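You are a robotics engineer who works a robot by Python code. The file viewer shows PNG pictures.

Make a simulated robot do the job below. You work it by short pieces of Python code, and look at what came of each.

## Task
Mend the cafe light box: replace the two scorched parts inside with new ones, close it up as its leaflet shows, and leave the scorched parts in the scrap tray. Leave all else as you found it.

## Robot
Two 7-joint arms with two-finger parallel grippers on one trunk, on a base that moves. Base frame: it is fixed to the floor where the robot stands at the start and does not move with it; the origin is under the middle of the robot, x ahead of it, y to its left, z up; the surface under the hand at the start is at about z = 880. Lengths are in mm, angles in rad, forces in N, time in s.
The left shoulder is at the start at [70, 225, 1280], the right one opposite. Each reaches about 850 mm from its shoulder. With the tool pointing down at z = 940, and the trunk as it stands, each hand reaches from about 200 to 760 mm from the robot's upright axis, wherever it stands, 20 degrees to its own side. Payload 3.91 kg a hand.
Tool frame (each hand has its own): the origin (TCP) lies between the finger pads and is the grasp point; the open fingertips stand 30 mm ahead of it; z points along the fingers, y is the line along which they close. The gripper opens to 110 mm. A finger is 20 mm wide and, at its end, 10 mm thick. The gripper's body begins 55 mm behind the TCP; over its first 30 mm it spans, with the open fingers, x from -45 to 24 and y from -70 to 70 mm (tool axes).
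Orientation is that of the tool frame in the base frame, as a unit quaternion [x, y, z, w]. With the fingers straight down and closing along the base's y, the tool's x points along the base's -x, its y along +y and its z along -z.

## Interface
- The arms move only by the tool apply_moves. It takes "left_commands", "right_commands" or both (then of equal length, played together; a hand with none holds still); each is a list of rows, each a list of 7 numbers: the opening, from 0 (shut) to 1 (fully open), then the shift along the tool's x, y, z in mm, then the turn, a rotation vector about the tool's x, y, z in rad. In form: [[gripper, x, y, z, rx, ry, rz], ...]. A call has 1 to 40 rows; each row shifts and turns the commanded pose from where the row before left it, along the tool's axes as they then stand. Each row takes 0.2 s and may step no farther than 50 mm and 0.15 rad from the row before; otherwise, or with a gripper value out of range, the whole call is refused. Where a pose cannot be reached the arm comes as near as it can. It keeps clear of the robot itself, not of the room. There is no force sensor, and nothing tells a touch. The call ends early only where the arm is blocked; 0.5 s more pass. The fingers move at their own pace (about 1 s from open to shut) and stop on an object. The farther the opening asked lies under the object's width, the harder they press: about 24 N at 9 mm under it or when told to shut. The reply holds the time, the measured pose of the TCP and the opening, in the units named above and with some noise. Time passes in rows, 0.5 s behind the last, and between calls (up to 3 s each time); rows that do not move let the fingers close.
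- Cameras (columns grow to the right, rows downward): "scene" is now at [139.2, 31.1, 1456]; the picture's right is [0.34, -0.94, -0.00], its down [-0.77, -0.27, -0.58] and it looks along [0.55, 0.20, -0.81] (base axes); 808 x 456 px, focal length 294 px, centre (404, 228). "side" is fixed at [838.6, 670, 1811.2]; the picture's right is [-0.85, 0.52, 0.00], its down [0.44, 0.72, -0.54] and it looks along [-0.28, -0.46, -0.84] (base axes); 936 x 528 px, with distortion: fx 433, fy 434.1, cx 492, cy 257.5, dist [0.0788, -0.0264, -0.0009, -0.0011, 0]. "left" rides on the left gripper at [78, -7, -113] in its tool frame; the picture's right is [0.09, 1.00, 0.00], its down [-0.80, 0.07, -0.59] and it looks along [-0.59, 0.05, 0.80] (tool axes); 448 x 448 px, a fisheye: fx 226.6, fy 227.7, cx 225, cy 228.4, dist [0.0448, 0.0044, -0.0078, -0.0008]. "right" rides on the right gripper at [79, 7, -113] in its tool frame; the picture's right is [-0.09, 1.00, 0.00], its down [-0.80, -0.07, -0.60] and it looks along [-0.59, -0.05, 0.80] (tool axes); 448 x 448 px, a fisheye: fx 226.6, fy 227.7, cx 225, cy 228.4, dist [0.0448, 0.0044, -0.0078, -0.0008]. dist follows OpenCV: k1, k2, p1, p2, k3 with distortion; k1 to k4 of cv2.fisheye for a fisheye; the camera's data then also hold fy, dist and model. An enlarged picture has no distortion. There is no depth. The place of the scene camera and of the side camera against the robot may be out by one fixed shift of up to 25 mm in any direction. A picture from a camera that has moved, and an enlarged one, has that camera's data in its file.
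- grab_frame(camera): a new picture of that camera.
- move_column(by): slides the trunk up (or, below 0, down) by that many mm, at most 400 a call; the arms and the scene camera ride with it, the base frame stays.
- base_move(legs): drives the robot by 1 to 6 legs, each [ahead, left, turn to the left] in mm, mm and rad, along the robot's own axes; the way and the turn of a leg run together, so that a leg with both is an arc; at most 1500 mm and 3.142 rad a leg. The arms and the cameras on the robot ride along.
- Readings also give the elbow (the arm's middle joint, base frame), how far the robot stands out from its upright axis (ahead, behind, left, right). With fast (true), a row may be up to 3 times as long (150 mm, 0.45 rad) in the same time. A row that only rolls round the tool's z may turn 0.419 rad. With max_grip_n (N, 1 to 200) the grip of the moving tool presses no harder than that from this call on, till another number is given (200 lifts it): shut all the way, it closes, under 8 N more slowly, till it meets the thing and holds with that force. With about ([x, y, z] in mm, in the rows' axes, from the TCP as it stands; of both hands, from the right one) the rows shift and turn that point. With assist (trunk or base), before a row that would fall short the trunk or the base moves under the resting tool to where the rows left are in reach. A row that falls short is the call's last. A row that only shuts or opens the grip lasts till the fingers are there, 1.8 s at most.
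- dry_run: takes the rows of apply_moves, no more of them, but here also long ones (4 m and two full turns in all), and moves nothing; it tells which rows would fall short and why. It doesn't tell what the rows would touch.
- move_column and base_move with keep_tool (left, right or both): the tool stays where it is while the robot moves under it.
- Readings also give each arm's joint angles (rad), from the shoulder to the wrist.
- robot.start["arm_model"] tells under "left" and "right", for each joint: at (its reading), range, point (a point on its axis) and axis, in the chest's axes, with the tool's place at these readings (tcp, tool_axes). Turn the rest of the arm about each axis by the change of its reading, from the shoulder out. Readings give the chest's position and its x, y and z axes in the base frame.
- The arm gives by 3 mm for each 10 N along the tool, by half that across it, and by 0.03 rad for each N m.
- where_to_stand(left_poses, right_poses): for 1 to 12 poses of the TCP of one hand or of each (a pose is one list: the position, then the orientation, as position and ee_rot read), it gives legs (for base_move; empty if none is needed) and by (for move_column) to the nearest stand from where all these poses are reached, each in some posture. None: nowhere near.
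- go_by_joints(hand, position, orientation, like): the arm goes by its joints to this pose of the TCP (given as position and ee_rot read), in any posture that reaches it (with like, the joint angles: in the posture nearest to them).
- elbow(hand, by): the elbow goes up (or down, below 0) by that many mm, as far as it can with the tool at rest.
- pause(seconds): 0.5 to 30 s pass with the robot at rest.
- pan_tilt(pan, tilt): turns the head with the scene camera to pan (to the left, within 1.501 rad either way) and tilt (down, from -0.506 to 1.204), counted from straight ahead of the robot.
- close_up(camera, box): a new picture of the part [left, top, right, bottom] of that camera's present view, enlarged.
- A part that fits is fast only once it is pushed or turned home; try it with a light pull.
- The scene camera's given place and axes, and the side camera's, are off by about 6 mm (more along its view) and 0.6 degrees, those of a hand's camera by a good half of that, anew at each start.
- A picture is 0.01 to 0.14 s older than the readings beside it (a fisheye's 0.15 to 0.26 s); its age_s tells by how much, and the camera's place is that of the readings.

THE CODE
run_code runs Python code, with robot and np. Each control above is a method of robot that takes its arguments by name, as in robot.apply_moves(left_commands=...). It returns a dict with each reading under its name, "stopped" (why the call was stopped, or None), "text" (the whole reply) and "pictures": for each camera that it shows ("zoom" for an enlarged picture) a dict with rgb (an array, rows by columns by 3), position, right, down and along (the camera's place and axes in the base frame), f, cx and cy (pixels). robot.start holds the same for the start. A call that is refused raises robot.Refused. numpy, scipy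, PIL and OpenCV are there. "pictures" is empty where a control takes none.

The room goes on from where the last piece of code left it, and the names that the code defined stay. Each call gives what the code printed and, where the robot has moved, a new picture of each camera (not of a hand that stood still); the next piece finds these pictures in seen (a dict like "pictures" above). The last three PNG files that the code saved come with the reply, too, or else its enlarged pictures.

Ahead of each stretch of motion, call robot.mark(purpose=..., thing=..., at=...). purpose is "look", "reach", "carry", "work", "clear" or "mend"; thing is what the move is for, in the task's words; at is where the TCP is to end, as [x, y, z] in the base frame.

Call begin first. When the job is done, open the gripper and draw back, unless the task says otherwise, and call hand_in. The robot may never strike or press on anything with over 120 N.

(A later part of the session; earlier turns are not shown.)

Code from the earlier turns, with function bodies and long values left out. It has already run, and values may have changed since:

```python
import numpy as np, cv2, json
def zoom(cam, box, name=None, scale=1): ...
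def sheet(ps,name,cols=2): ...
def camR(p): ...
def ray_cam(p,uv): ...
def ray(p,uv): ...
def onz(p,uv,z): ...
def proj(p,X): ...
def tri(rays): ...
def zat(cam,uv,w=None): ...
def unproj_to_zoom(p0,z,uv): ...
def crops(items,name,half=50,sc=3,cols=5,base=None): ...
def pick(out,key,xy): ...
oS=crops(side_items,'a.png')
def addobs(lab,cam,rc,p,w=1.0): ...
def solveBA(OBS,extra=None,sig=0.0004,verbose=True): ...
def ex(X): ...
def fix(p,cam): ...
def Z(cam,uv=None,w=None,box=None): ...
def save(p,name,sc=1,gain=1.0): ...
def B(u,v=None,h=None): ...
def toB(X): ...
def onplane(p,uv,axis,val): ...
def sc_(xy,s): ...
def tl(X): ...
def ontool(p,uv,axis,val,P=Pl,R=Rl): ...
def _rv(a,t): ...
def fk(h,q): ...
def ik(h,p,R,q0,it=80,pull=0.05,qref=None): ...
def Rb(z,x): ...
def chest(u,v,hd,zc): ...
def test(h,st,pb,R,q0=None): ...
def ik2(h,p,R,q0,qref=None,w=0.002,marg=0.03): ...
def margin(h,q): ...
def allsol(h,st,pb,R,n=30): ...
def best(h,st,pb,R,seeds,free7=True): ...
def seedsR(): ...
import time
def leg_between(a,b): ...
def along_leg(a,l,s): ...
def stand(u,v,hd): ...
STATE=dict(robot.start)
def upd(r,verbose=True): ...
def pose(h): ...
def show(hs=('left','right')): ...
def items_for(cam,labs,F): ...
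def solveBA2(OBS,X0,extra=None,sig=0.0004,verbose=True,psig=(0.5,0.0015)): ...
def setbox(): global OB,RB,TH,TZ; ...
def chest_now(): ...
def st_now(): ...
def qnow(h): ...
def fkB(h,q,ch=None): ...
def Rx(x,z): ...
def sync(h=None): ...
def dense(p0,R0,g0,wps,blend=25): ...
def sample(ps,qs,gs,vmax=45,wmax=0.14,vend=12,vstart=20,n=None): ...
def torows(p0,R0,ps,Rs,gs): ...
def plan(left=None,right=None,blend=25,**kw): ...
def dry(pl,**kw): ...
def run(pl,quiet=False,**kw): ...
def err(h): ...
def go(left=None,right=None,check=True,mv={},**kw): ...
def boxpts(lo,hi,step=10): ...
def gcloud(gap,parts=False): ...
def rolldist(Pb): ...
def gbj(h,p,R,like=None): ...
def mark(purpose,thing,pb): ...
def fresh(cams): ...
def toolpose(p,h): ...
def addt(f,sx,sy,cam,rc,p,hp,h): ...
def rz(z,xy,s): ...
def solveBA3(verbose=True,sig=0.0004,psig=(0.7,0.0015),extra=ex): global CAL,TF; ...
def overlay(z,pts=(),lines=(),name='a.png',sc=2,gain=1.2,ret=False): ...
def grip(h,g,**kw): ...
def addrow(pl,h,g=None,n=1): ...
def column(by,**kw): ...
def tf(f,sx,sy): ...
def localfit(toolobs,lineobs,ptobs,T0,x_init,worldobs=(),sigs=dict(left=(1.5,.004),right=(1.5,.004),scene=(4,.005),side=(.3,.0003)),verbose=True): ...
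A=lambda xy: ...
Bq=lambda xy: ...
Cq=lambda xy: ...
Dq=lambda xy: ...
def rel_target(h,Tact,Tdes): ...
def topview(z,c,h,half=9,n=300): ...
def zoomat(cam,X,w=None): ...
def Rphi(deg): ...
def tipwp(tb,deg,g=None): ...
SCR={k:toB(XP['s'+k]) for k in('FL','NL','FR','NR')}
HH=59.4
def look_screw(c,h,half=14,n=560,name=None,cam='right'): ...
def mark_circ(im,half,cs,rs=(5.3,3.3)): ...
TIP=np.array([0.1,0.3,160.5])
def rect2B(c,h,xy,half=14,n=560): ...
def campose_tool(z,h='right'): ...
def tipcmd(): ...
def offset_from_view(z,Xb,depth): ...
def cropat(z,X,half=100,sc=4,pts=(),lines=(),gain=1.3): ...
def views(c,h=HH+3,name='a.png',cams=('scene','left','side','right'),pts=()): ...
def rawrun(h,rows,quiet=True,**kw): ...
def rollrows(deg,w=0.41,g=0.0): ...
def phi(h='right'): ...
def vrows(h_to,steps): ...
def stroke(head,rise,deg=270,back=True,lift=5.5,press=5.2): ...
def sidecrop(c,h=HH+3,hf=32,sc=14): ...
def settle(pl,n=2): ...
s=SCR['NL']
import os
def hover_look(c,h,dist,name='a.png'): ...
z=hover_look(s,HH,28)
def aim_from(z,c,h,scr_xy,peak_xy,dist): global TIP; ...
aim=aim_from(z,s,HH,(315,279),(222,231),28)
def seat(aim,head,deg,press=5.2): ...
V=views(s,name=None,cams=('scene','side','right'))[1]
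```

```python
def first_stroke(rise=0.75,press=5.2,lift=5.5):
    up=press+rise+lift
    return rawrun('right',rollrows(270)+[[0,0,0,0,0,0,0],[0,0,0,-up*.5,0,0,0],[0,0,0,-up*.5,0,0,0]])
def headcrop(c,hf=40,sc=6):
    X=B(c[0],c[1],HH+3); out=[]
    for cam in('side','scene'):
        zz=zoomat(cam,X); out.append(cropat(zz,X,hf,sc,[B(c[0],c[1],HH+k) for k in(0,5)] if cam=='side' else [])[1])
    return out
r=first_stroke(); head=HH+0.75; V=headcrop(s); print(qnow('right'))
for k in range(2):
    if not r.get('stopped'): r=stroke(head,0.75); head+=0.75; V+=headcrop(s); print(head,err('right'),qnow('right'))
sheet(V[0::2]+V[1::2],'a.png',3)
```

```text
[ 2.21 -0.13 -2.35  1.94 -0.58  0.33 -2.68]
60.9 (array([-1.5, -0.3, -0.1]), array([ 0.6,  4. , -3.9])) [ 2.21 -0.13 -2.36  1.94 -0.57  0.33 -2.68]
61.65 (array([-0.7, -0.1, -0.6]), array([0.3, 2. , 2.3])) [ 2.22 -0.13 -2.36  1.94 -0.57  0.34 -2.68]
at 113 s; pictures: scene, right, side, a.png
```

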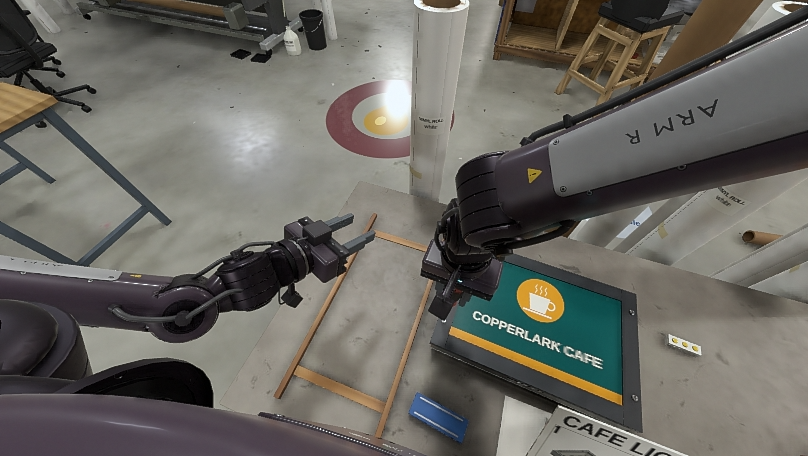

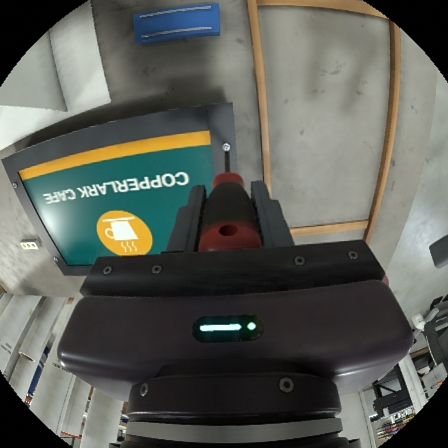

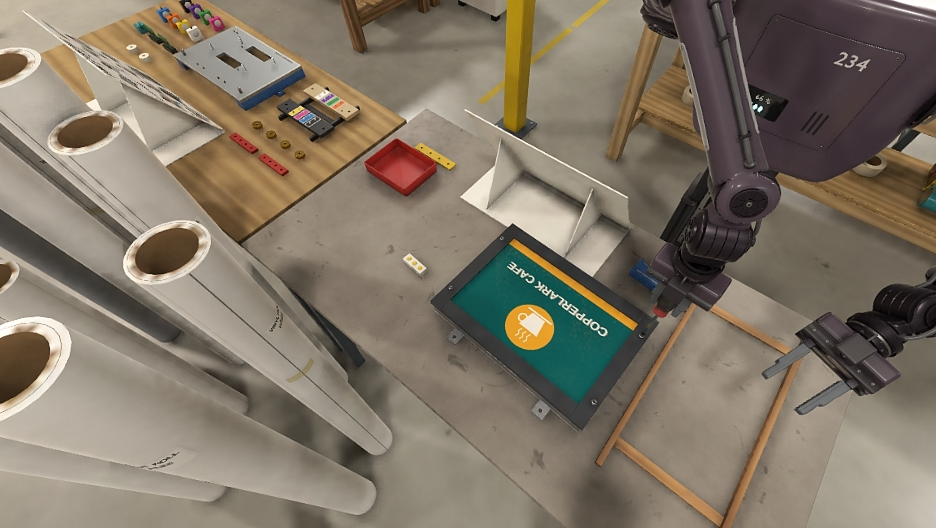

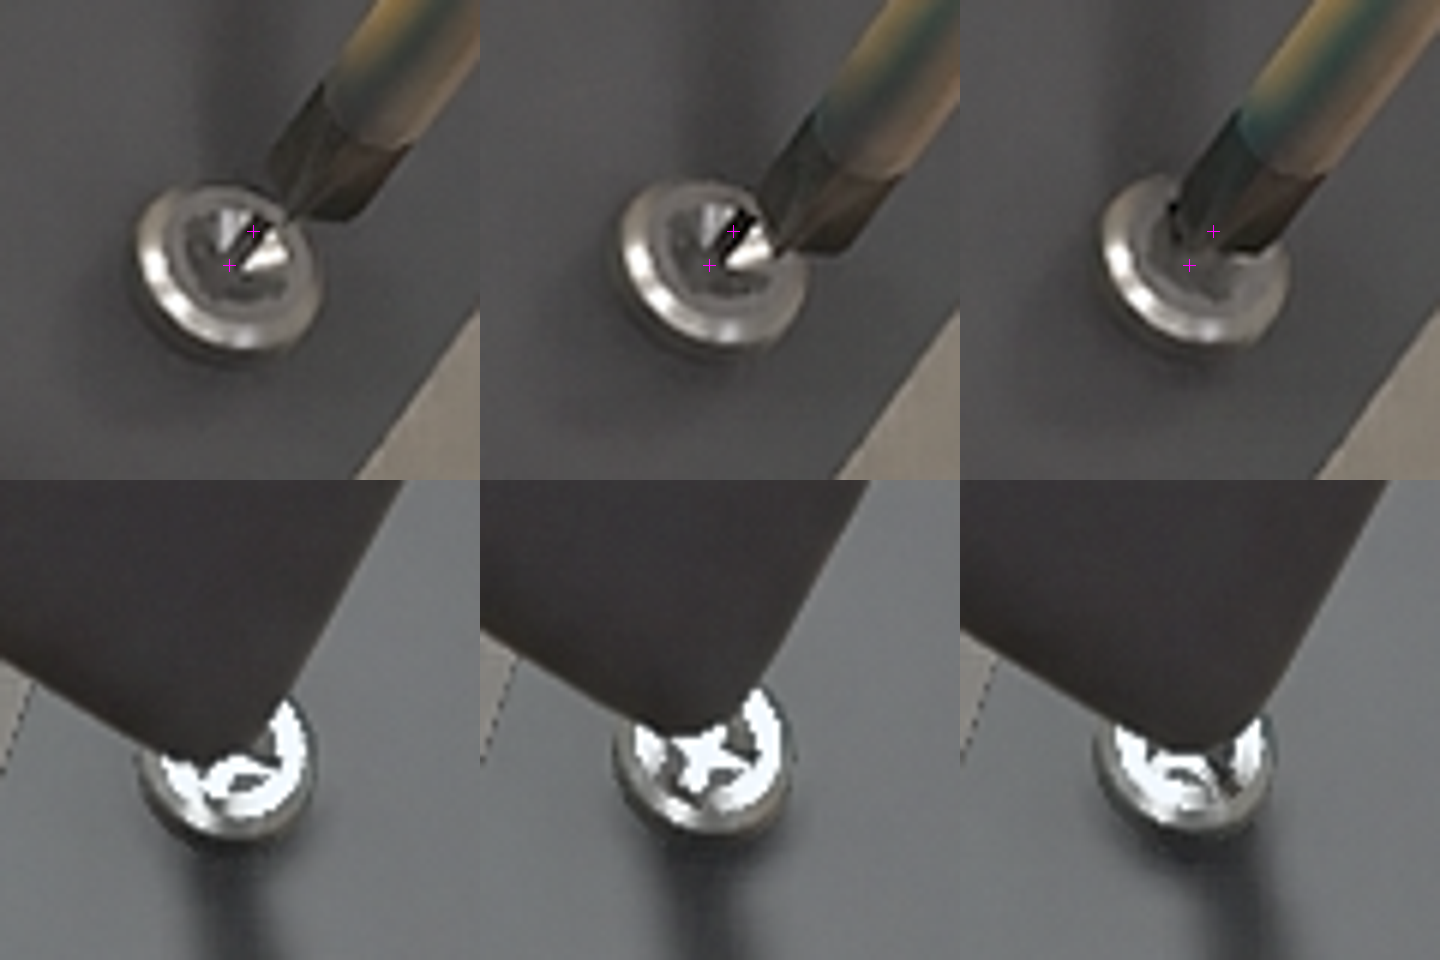

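```python
V=[]
for k in range(4):
    if not r.get('stopped'): r=stroke(head,0.75); head+=0.75; V+=headcrop(s); print(head,err('right'))
sheet(V[0::2],'a.png',4)
```

```text
62.4 (array([-0.4,  0.1,  0.9]), array([-1.7,  2.3,  4.3]))
63.15 (array([ 0.1, -0.6,  0.6]), array([0.3, 2. , 2.3]))
63.9 (array([-1.6,  0.2, -0.5]), array([0.3, 2. , 2.3]))
64.65 (array([-1.1,  1.1,  0.6]), array([ 2. , -0.3,  0.3]))
at 139 s; pictures: scene, side, a.png
```

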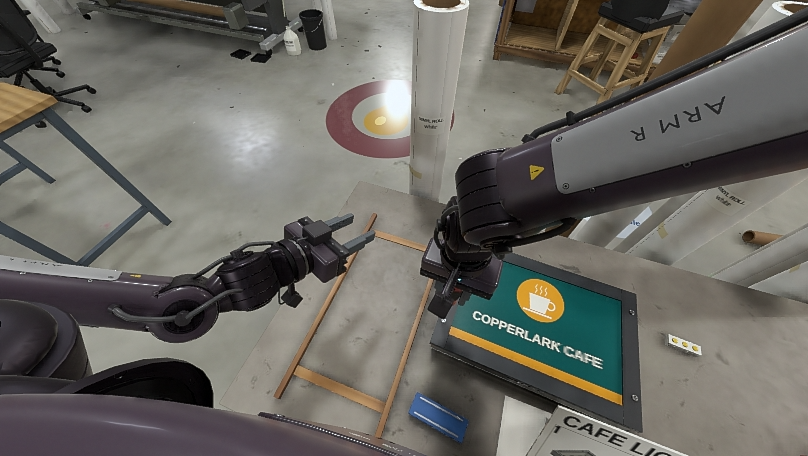

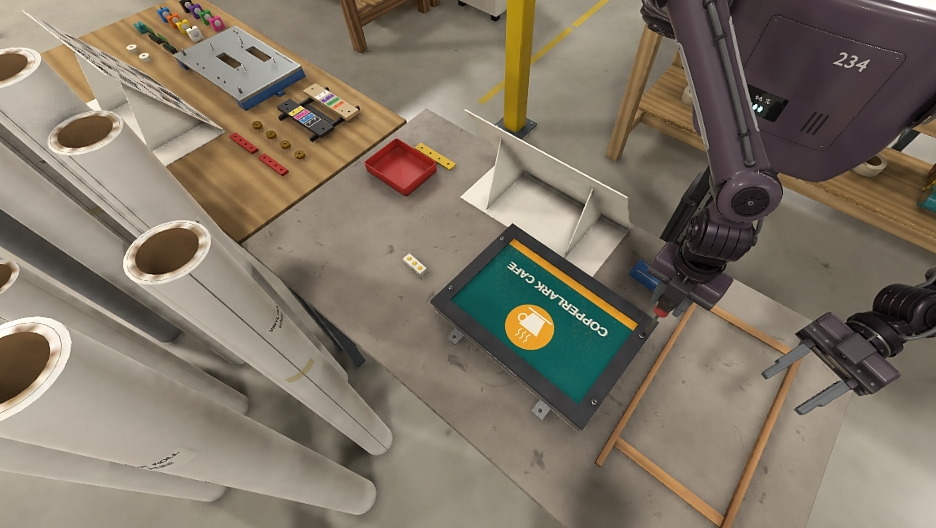

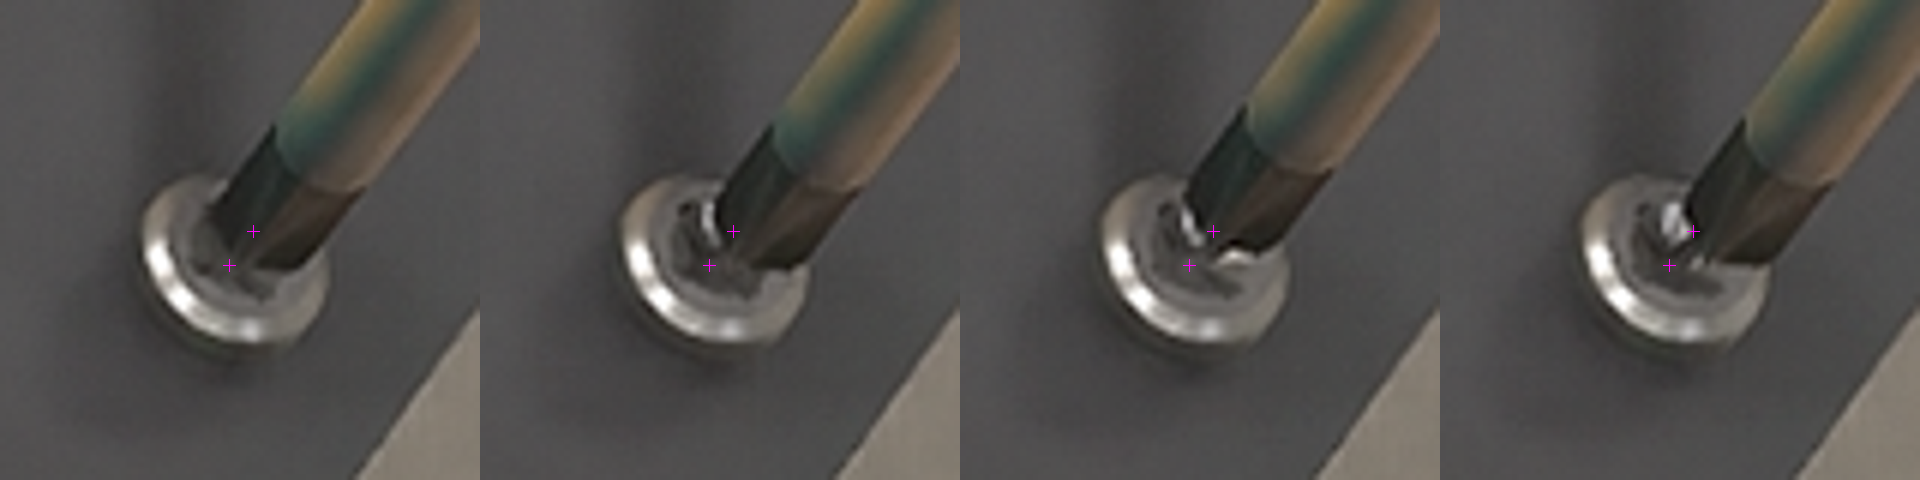

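```python
zc_old=zc0=None
zc=Z('right',box=[178,112,262,196]); zc2=Z('right',box=[170,140,290,260])
z,im=look_screw(s,HH+2.25)
sheet([overlay(zc,sc=2,gain=1.5,ret=True),overlay(zc2,sc=2,gain=1.5,ret=True)],'a.png')
save(mark_circ(im,14,[]),'b.png')
za=Z('side',box=[620,260,740,345]); save(za,'c.png',1.6,1.4)
show(['right']); print(tipcmd(),phi())
```

```text
right tcp [-93.7  193.9  231.22] z [ 0.  0. -1.] x [-1. -0. -0.] gap 31.7 q [ 2.21 -0.12 -2.34  1.94 -0.59  0.34 -2.69] elbow [-137.   -5.  708.]
base [-462.15  151.79] 0.054 chest [49.6, 383.8, 1421.1] t 138.7
[-93.17 192.71  70.15] 179.99999999999994
at 139 s; pictures: a.png, b.png, c.png
```

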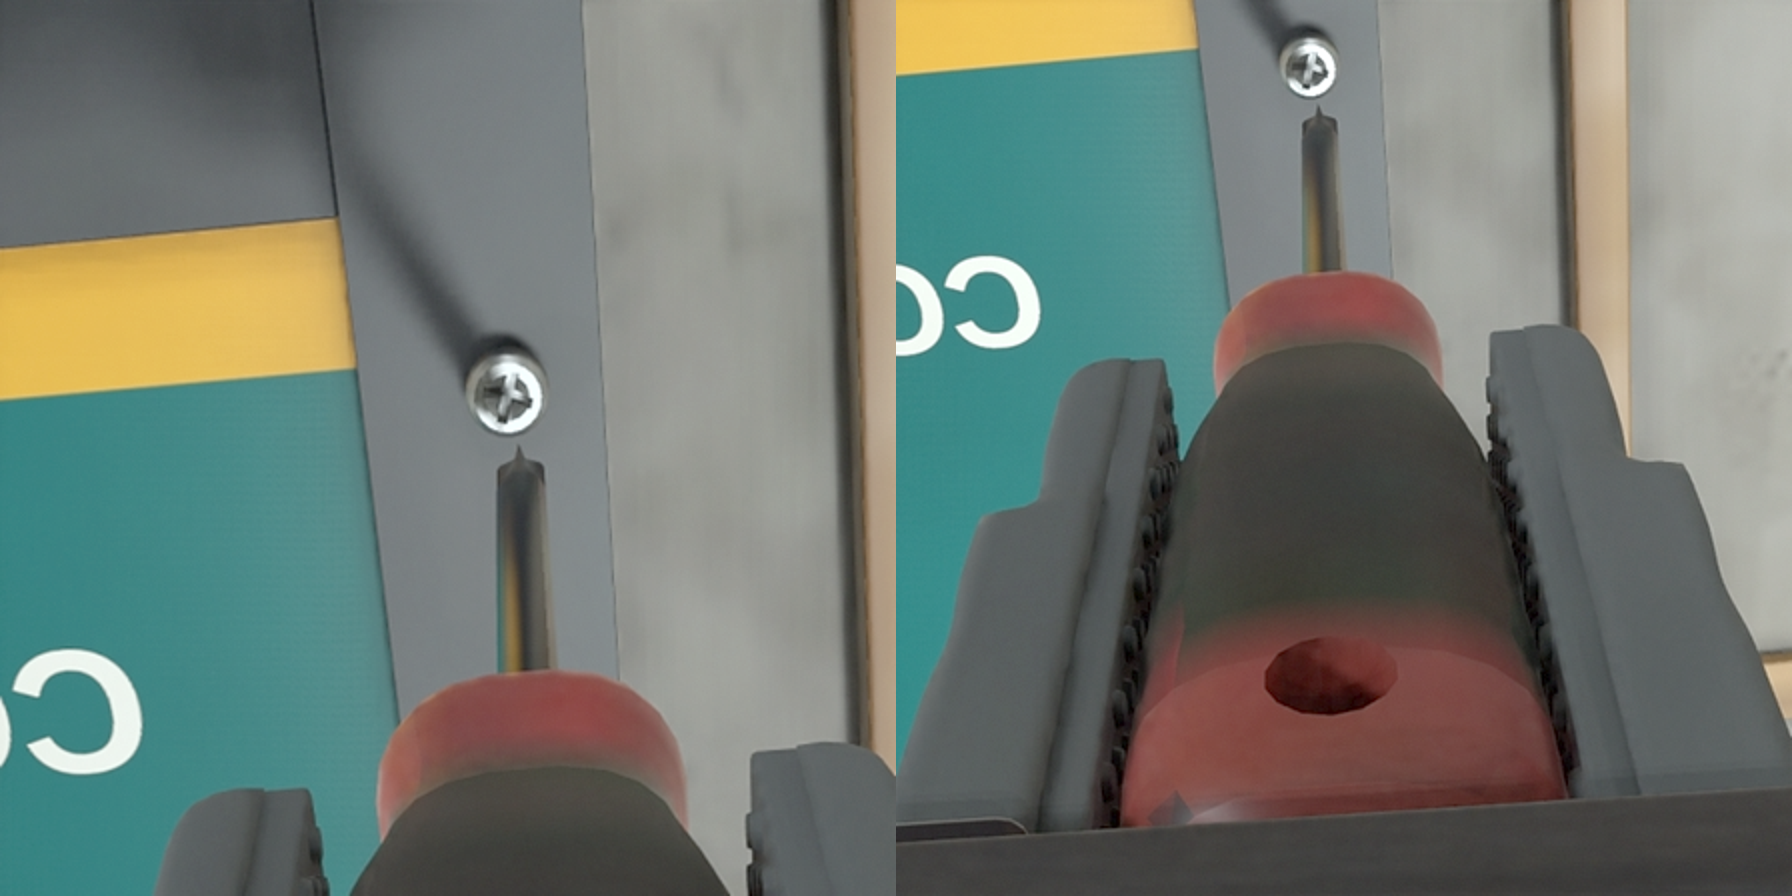

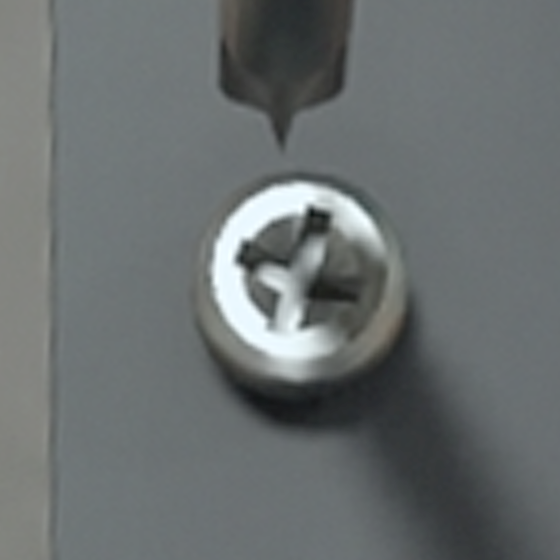

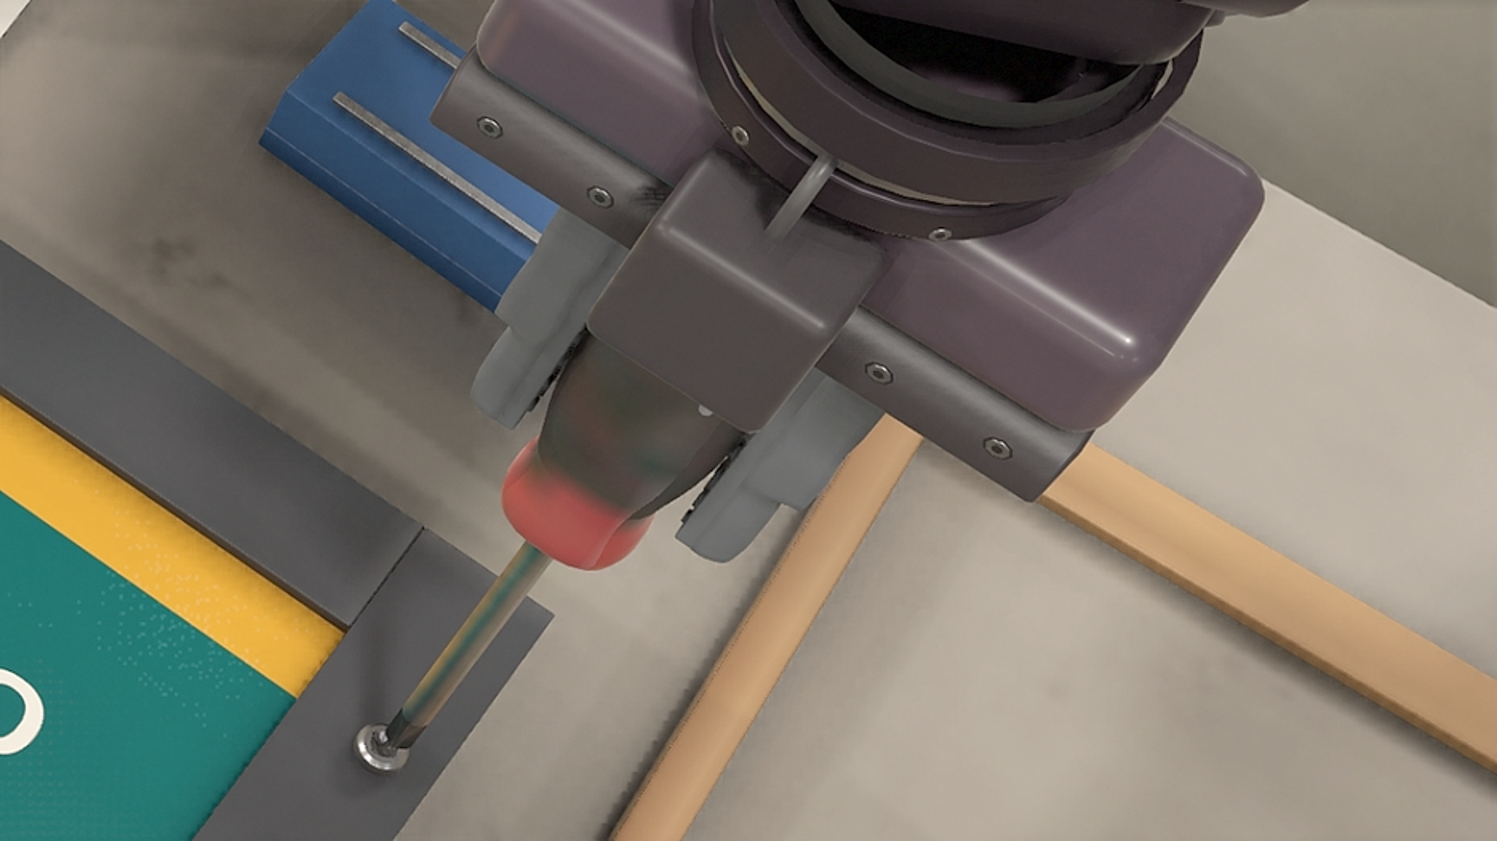

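```python
Pk,_=offset_from_view(z,rect2B(s,HH+2.25,(283,152)),155.5); print('peak',Pk)
P,aim2=offset_from_view(z,rect2B(s,HH+2.25,(300,272)),160.5+70.15-(HH+2.25)); print('screw',P,aim2)
def collar(zc):
    a=zc['rgb'].astype(float); red=(a[...,0]-np.maximum(a[...,1],a[...,2]))/(a[...,0]+20)
    m=cv2.GaussianBlur(red,(0,0),1.0)
    # first red run from above in each column, near the middle
    t,R=campose_tool(zc); c=proj(zc,t+R@[12,0,56])[0]
    y0=int(c[1])-45; cols=np.arange(int(c[0])-110,int(c[0])+110); sub=m[y0:y0+130][:,cols]
    isr=(sub>0.22)&((a[y0:y0+130][:,cols,1]-a[y0:y0+130][:,cols,2])<25)
    n,lab,st,cen=cv2.connectedComponentsWithStats(isr.astype(np.uint8)); k=1+np.argmax(st[1:,4]); mk=lab==k
    top=np.argmax(mk,0).astype(float); top[~mk.any(0)]=np.nan
    xl=st[k,0]+cols[0]; xr=xl+st[k,2]-1; xm=(xl+xr)/2
    sel=np.abs(cols-xm)<35; yt=np.nanmean(top[sel])+y0
    o,d=ray(zc,(xm,yt)); o=(o-t)@R; d=d@R
    return (o+d*(56-o[2])/d[2])[:2]
COL1=collar(zc); print(COL1)
```

```text
peak [ -4.35  -1.44 155.5 ]
screw [ -2.5   -2.57 169.  ] [-90.1  190.27  61.65]
[6.94 0.23]
at 139 s; pictures: none, as the robot has not moved
```

```python
TIP1=np.array([-7.6,-1.5]); 
def tip_est():
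    zc=Z('right',box=[178,112,262,196]); return TIP1+(collar(zc)-COL1)*2.87,zc
TIP=np.array([-7.6,-1.5,160.3]); head=HH+2.25
BIAS=np.array([-1.1,-0.85]); aim=s[:2]+BIAS
mark('mend','near-left screw',[aim[0],aim[1],head-5+TIP[2]])
r=rawrun('right',rollrows(-287,0.35))
pl=plan(right=[tipwp([aim[0],aim[1],head+7],-107)],vmax=8,vend=4); r=run(settle(pl))
z=hover_look(s,head,7); print(tip_est()[0])
```

```text
right err (array([ 0.1,  0.2, -0.3]), array([-0.9,  1.8,  3. ]))
right tcp [-94.87 184.52 228.62] z [-0. -0. -1.] x [-0.29 -0.96  0.  ] gap 31.7 q [ 1.76  0.17 -1.92  1.9  -1.22  0.08  2.05] elbow [-84. -90. 593.]
base [-462.18  151.7 ] 0.054 chest [50.7, 383.1, 1421.6] t 143.2
[-7.22 -1.96]
at 143 s; pictures: scene, right, side, a.png
```

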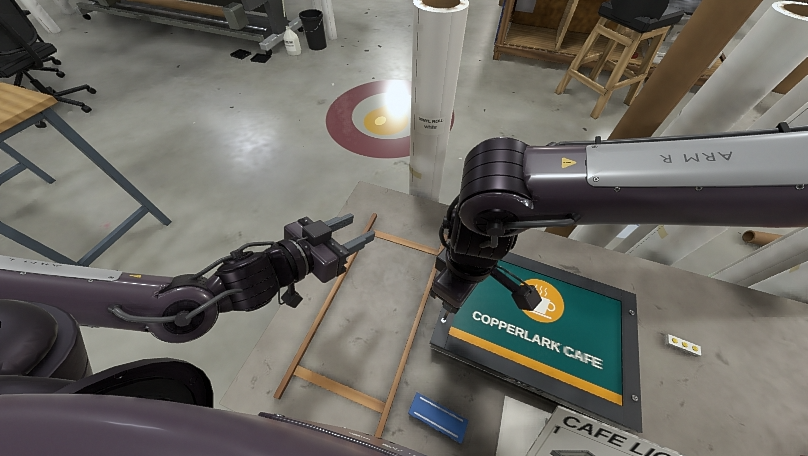

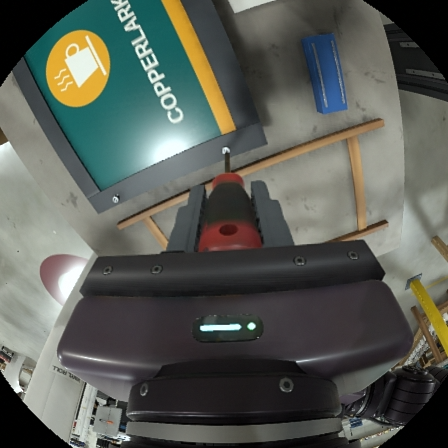

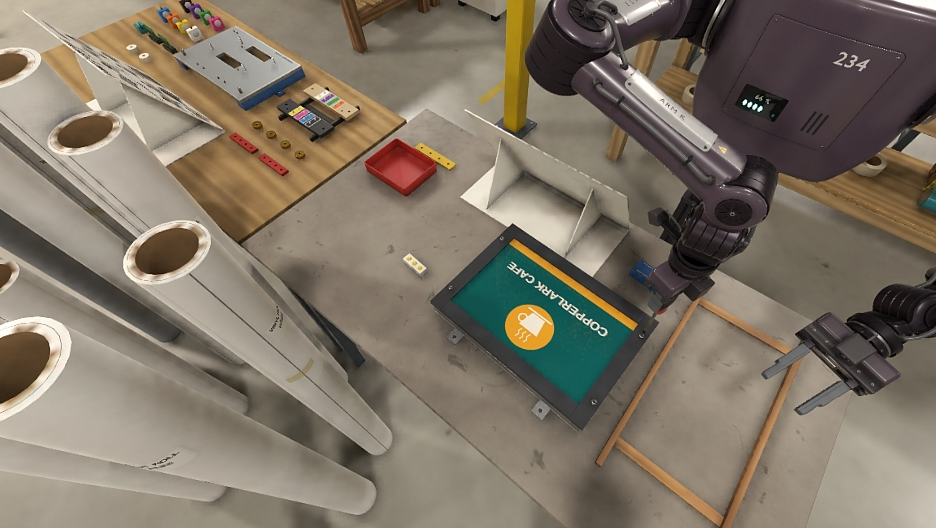

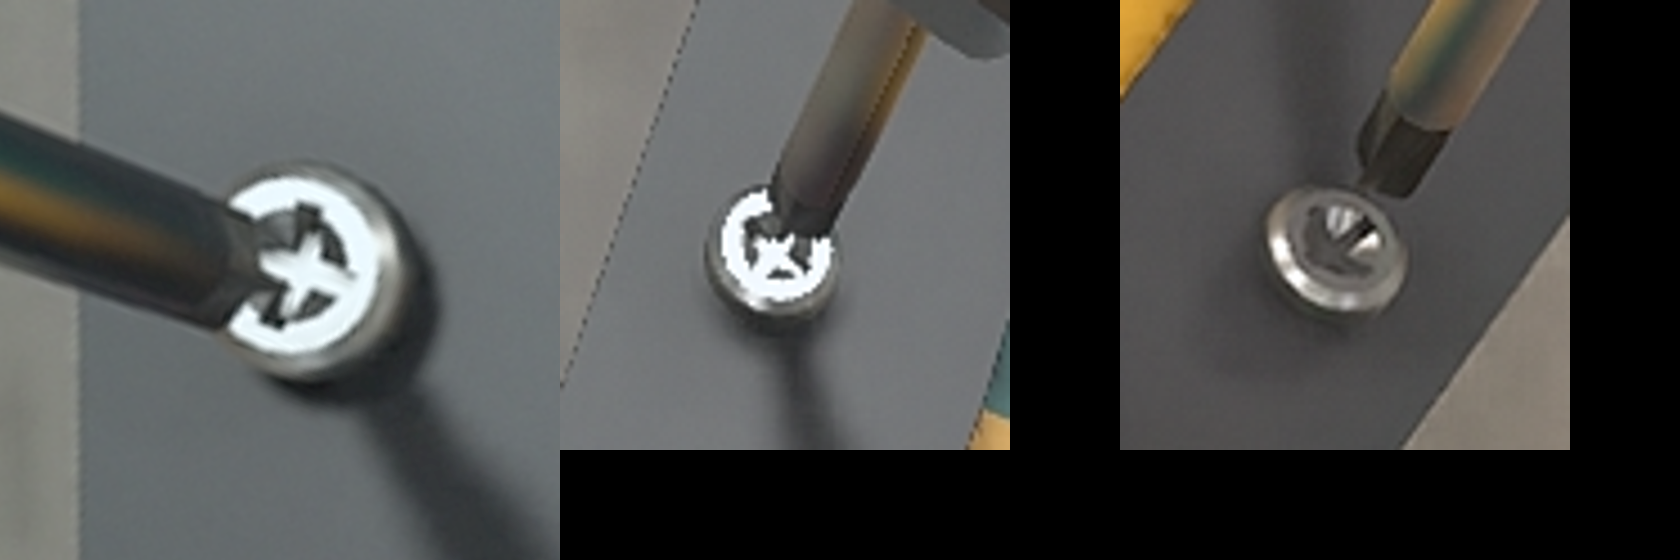

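```python
aim=s[:2]+BIAS+[0.4,0.2]
w1=tipwp([aim[0],aim[1],head-5.2],-107)
r=go(right=[w1],vmax=5,vend=2.5,mv=dict(quiet=True))
TIP=np.array([1.2,0.3,160.5]); w2=tipwp([aim[0],aim[1],head-5.2],-107)
TIP=np.array([0,0,160.5]); w3=tipwp([aim[0],aim[1],head-5.2],-107)
pl=plan(right=[w2,w3],blend=0,vmax=2.5,vend=1.5); r=run(settle(pl))
print(tip_est()[0]); V=views(s,head+2,name=None,cams=('scene','side','right'))[1]; sheet(V,'a.png',3)
```

```text
right err (array([-1.4, -0.5,  1.4]), array([-14.4,   6. ,   5.9]))
right tcp [-92.26 190.82 218.32] z [-0.01 -0.01 -1.  ] x [-0.29 -0.96  0.02] gap 31.5 q [ 1.74  0.13 -1.93  1.84 -1.21  0.07  2.03] elbow [-83. -77. 585.]
base [-462.18  151.7 ] 0.054 chest [49.6, 382.1, 1420.6] t 145.5
[-2.86 -1.37]
at 146 s; pictures: scene, right, side, a.png
```

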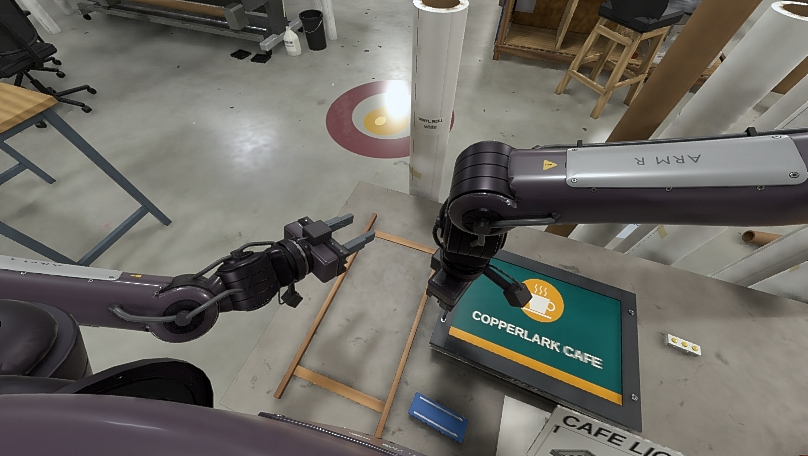

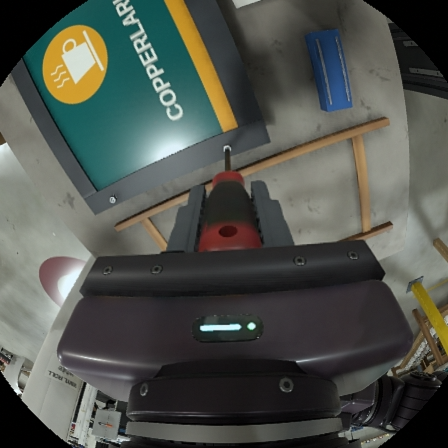

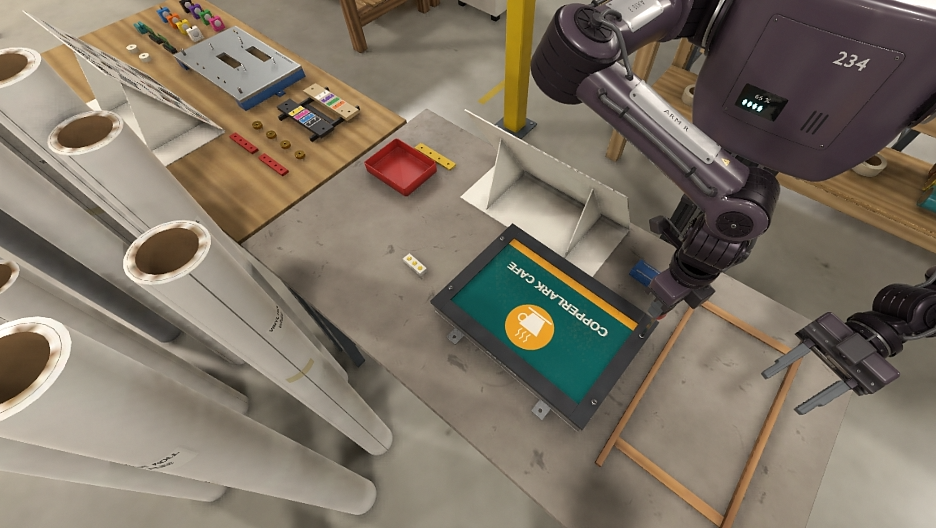

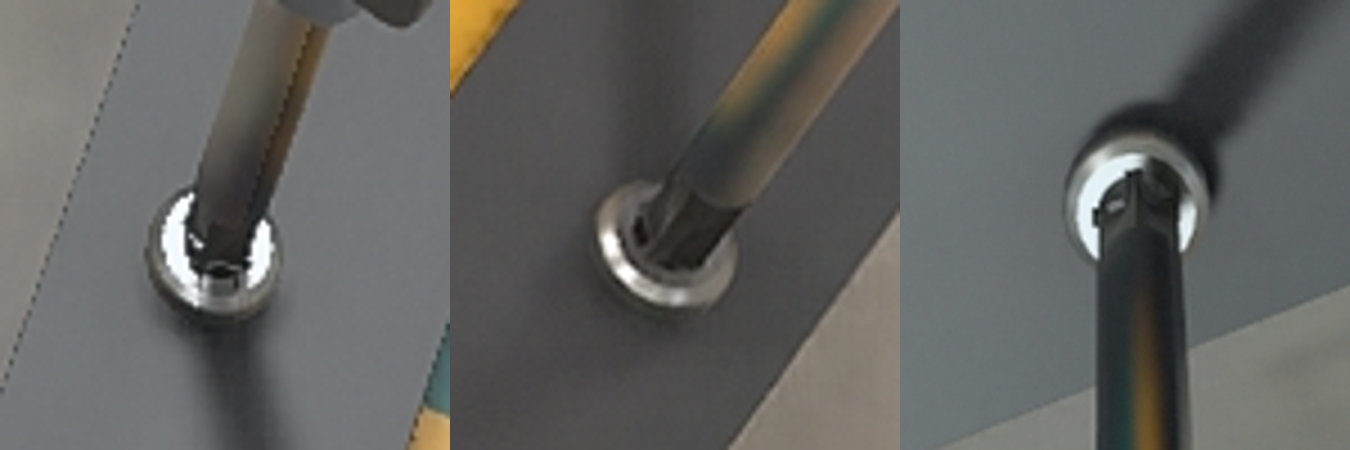

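```python
TIP=np.array([4.3,1.0,160.5]); w2=tipwp([aim[0],aim[1],head-5.2],-107)
TIP=np.array([0,0,160.5]); w3=tipwp([aim[0],aim[1],head-5.2],-107)
pl=plan(right=[w2],blend=0,vmax=2.,vend=1.5); r=run(settle(pl,1),quiet=True); print(err('right'),tip_est()[0])
pl=plan(right=[w3],blend=0,vmax=2.5,vend=2); r=run(settle(pl,1),quiet=True); print(err('right'),tip_est()[0])
V=views(s,head+2,name=None,cams=('scene','side','right'))[1]; sheet(V,'a.png',3)
```

```text
(array([-1.2, -2.7,  1.7]), array([-14.4,   6. ,   4.4])) [ 0.33 -0.87]
(array([-0.4,  0.9,  2.2]), array([-3.5, -1.9,  5.9])) [ 0.9  -0.59]
at 147 s; pictures: scene, side, a.png
```

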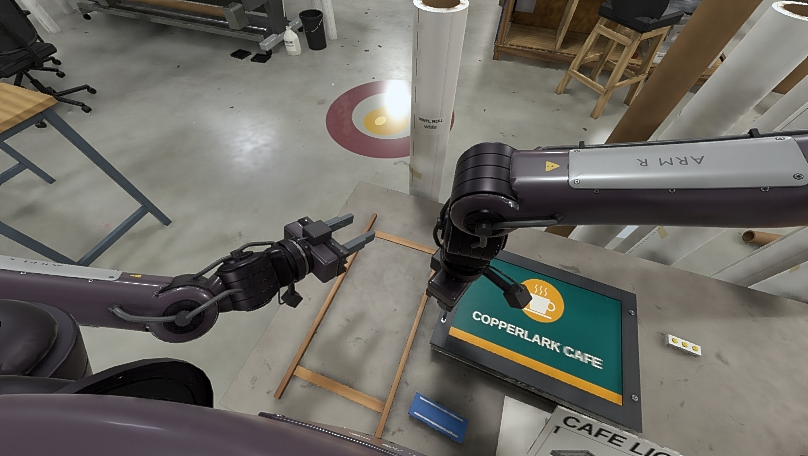

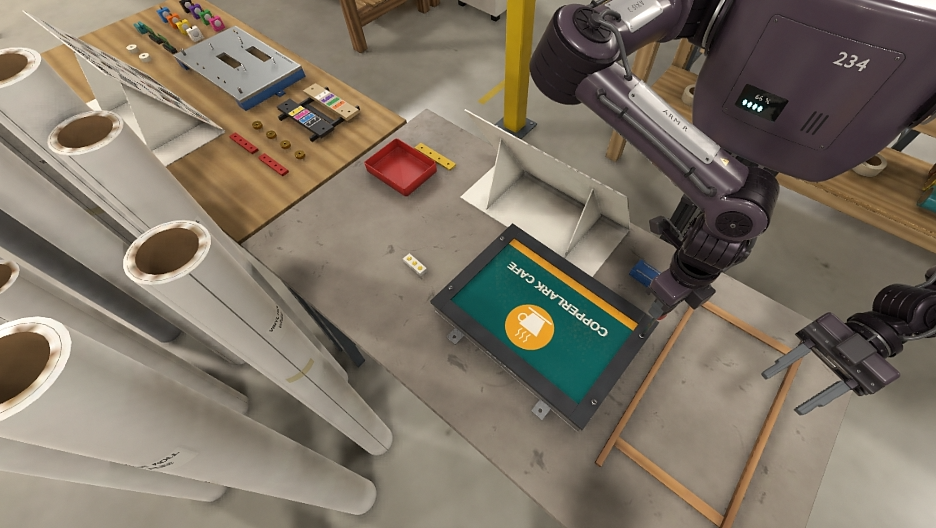

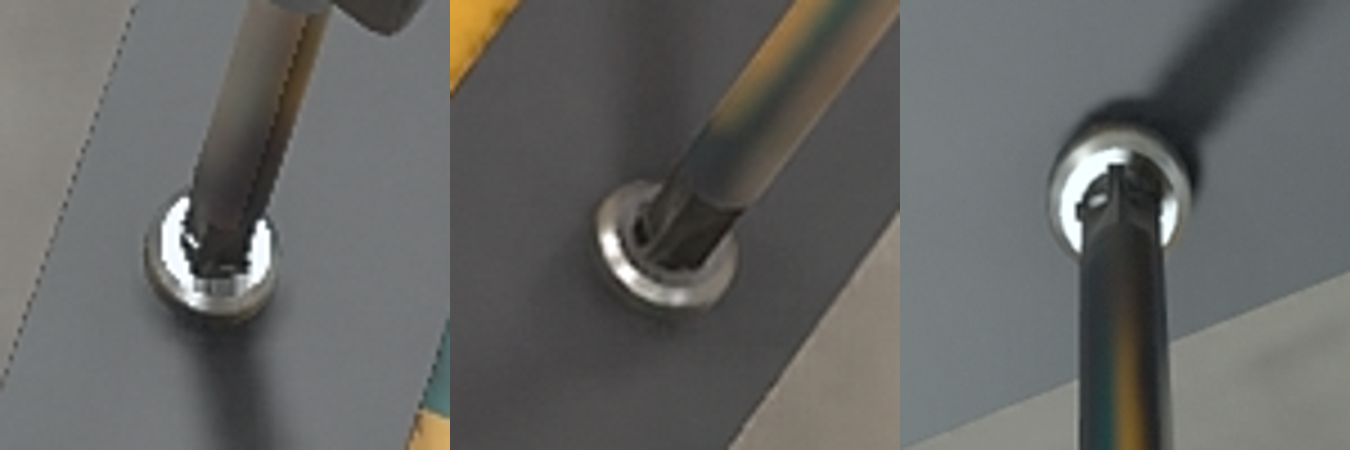

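```python
from scipy.optimize import minimize
REFZ={k:fix(oS[('s'+k,'side')][0],'side') for k in SCR}
def rise(k):
    c=SCR[k]; zr0=REFZ[k]; zz=zoomat('side',B(c[0],c[1],HH+2))
    vd=toB(zz['position'])[:2]-c[:2]; a0=np.arctan2(vd[1],vd[0])
    rr,aa=np.meshgrid(np.linspace(3.7,6.0,12),a0+np.linspace(-1.9,1.9,50))
    Q=np.stack([c[0]+rr.ravel()*np.cos(aa.ravel()),c[1]+rr.ravel()*np.sin(aa.ravel()),np.full(rr.size,HH)],1)
    def samp(z,Q):
        uv=proj(z,B(Q)).astype(np.float32); g=z['rgb'].astype(np.float32).mean(2)
        v=cv2.remap(g,uv[None,:,0],uv[None,:,1],cv2.INTER_LINEAR)[0]; v=v-v.mean(); return v/np.linalg.norm(v)
    ref=samp(zr0,Q); t=np.array([-np.sin(a0),np.cos(a0),0])
    f=lambda x:-ref@samp(zz,Q+[0,0,x[0]]+t*x[1])
    x0=min([(h,l) for h in np.arange(-1,8,0.5) for l in(-.5,0,.5)],key=f)
    o=minimize(f,x0,method='Nelder-Mead',options=dict(initial_simplex=np.array(x0)+[[0,0],[.3,0],[0,.15]],xatol=.01)); return np.round([o.x[0],o.x[1],-o.fun],2)
print({k:rise(k) for k in SCR})
W=0.31
def turn_lift(deg,head,rise_,press=5.2,lift=5.5):
    up=head+rise_+lift-tipcmd()[2]
    return rawrun('right',rollrows(deg,W)+[[0,0,0,0,0,0,0],[0,0,0,-up*.5,0,0,0],[0,0,0,-up*.5,0,0,0]])
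def stroke2(head,deg,rise_,back,press=5.2,lift=5.5):
    "wind back, seat (allowing for the tip's offset in the hand), turn, lift"
    e=TIP[:2]; rows=rollrows(back,0.41)
    d=tipcmd()[2]-(head-press)
    rows+=[[0,-e[0],-e[1],0,0,0,0],[0,0,0,d*.45,0,0,0],[0,0,0,d*.35,0,0,0],[0,e[0],e[1],d*.2,0,0,0]]
    rows+=rollrows(deg,W); up=press+rise_+lift
    rows+=[[0,0,0,0,0,0,0],[0,0,0,-up*.5,0,0,0],[0,0,0,-up*.5,0,0,0]]
    return rawrun('right',rows)
def check(k):
    e=tip_est()[0]; TIP[:2]=e; rs=rise(k); print(k,'tip',e,'rise',rs,'q7',qnow('right')[6],'elbow',toB(STATE['right_elbow']).round(),'err',err('right')[0]); return e,rs
mark('work','near-left screw',[aim[0],aim[1],head-5+TIP[2]])
r=turn_lift(257,head,0.75); head+=0.72
e,rs=check('NL')
for i in range(3):
    if np.abs(e).max()>2.2 or abs(HH+rs[0]-head)>0.7 or r.get('stopped'): print('halt'); break
    r=stroke2(head,270,0.75,-270); head+=0.75; e,rs=check('NL')
V=headcrop(s); sheet(V,'a.png')
```

```text
{'FL': array([5.52, 0.31, 0.99]), 'NL': array([1.48, 0.03, 0.97]), 'FR': array([0., 0., 1.]), 'NR': array([0., 0., 1.])}
NL tip [0.45 0.11] rise [2.25 0.01 0.98] q7 -2.229 elbow [-121.  -24.  691.] err [ 0.4 -1.9  0.4]
halt
at 151 s; pictures: scene, right, side, a.png
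```

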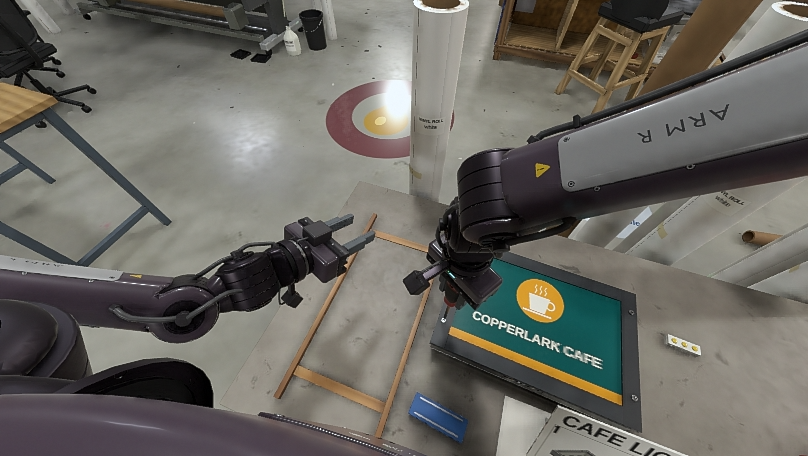

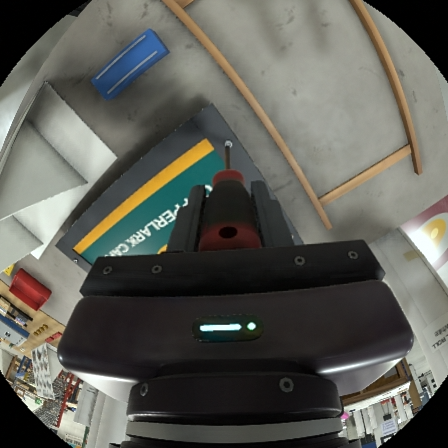

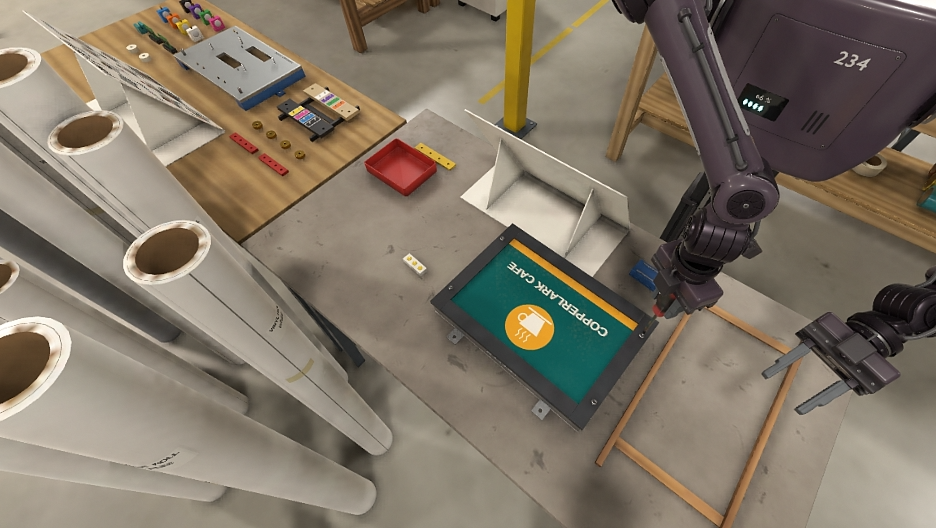

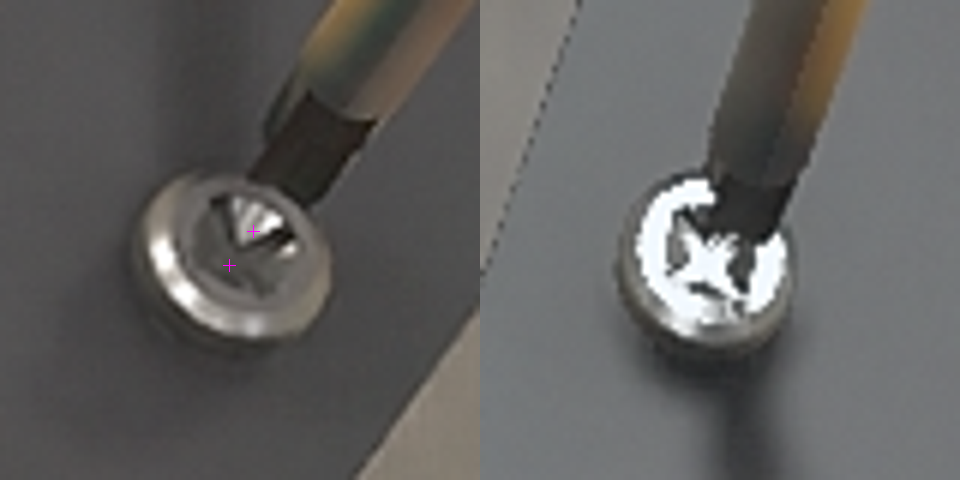

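```python
def unscrew_loop(k,rs,nmax=7):
    for i in range(nmax):
        if rs[0]>=4.95: print('free'); break
        head=HH+rs[0]; prev=rs[0]
        r=stroke2(head,270,0.75,-270); e,rs=check(k)
        if np.abs(e).max()>2.2 or (rs[0]-prev<0.5 and rs[0]<4.9) or r.get('stopped'): print('halt'); break
    return rs
rs=unscrew_loop('NL',rs,4)
V=headcrop(s); sheet(V,'a.png')
```

```text
NL tip [0.42 0.1 ] rise [2.99 0.02 0.98] q7 -2.21 elbow [-126.  -18.  696.] err [ 0.5 -1.4 -0.1]
NL tip [0.42 0.35] rise [3.72 0.05 0.98] q7 -2.234 elbow [-122.  -24.  694.] err [ 0.5 -0.2 -0. ]
NL tip [0.42 0.35] rise [4.49 0.03 0.98] q7 -2.22 elbow [-121.  -25.  697.] err [ 0.6 -1.8  0.6]
NL tip [0.41 0.35] rise [ 4.93 -0.01  0.98] q7 -2.206 elbow [-127.  -16.  698.] err [ 0.2 -1.6  1.8]
at 182 s; pictures: scene, side, a.png
```

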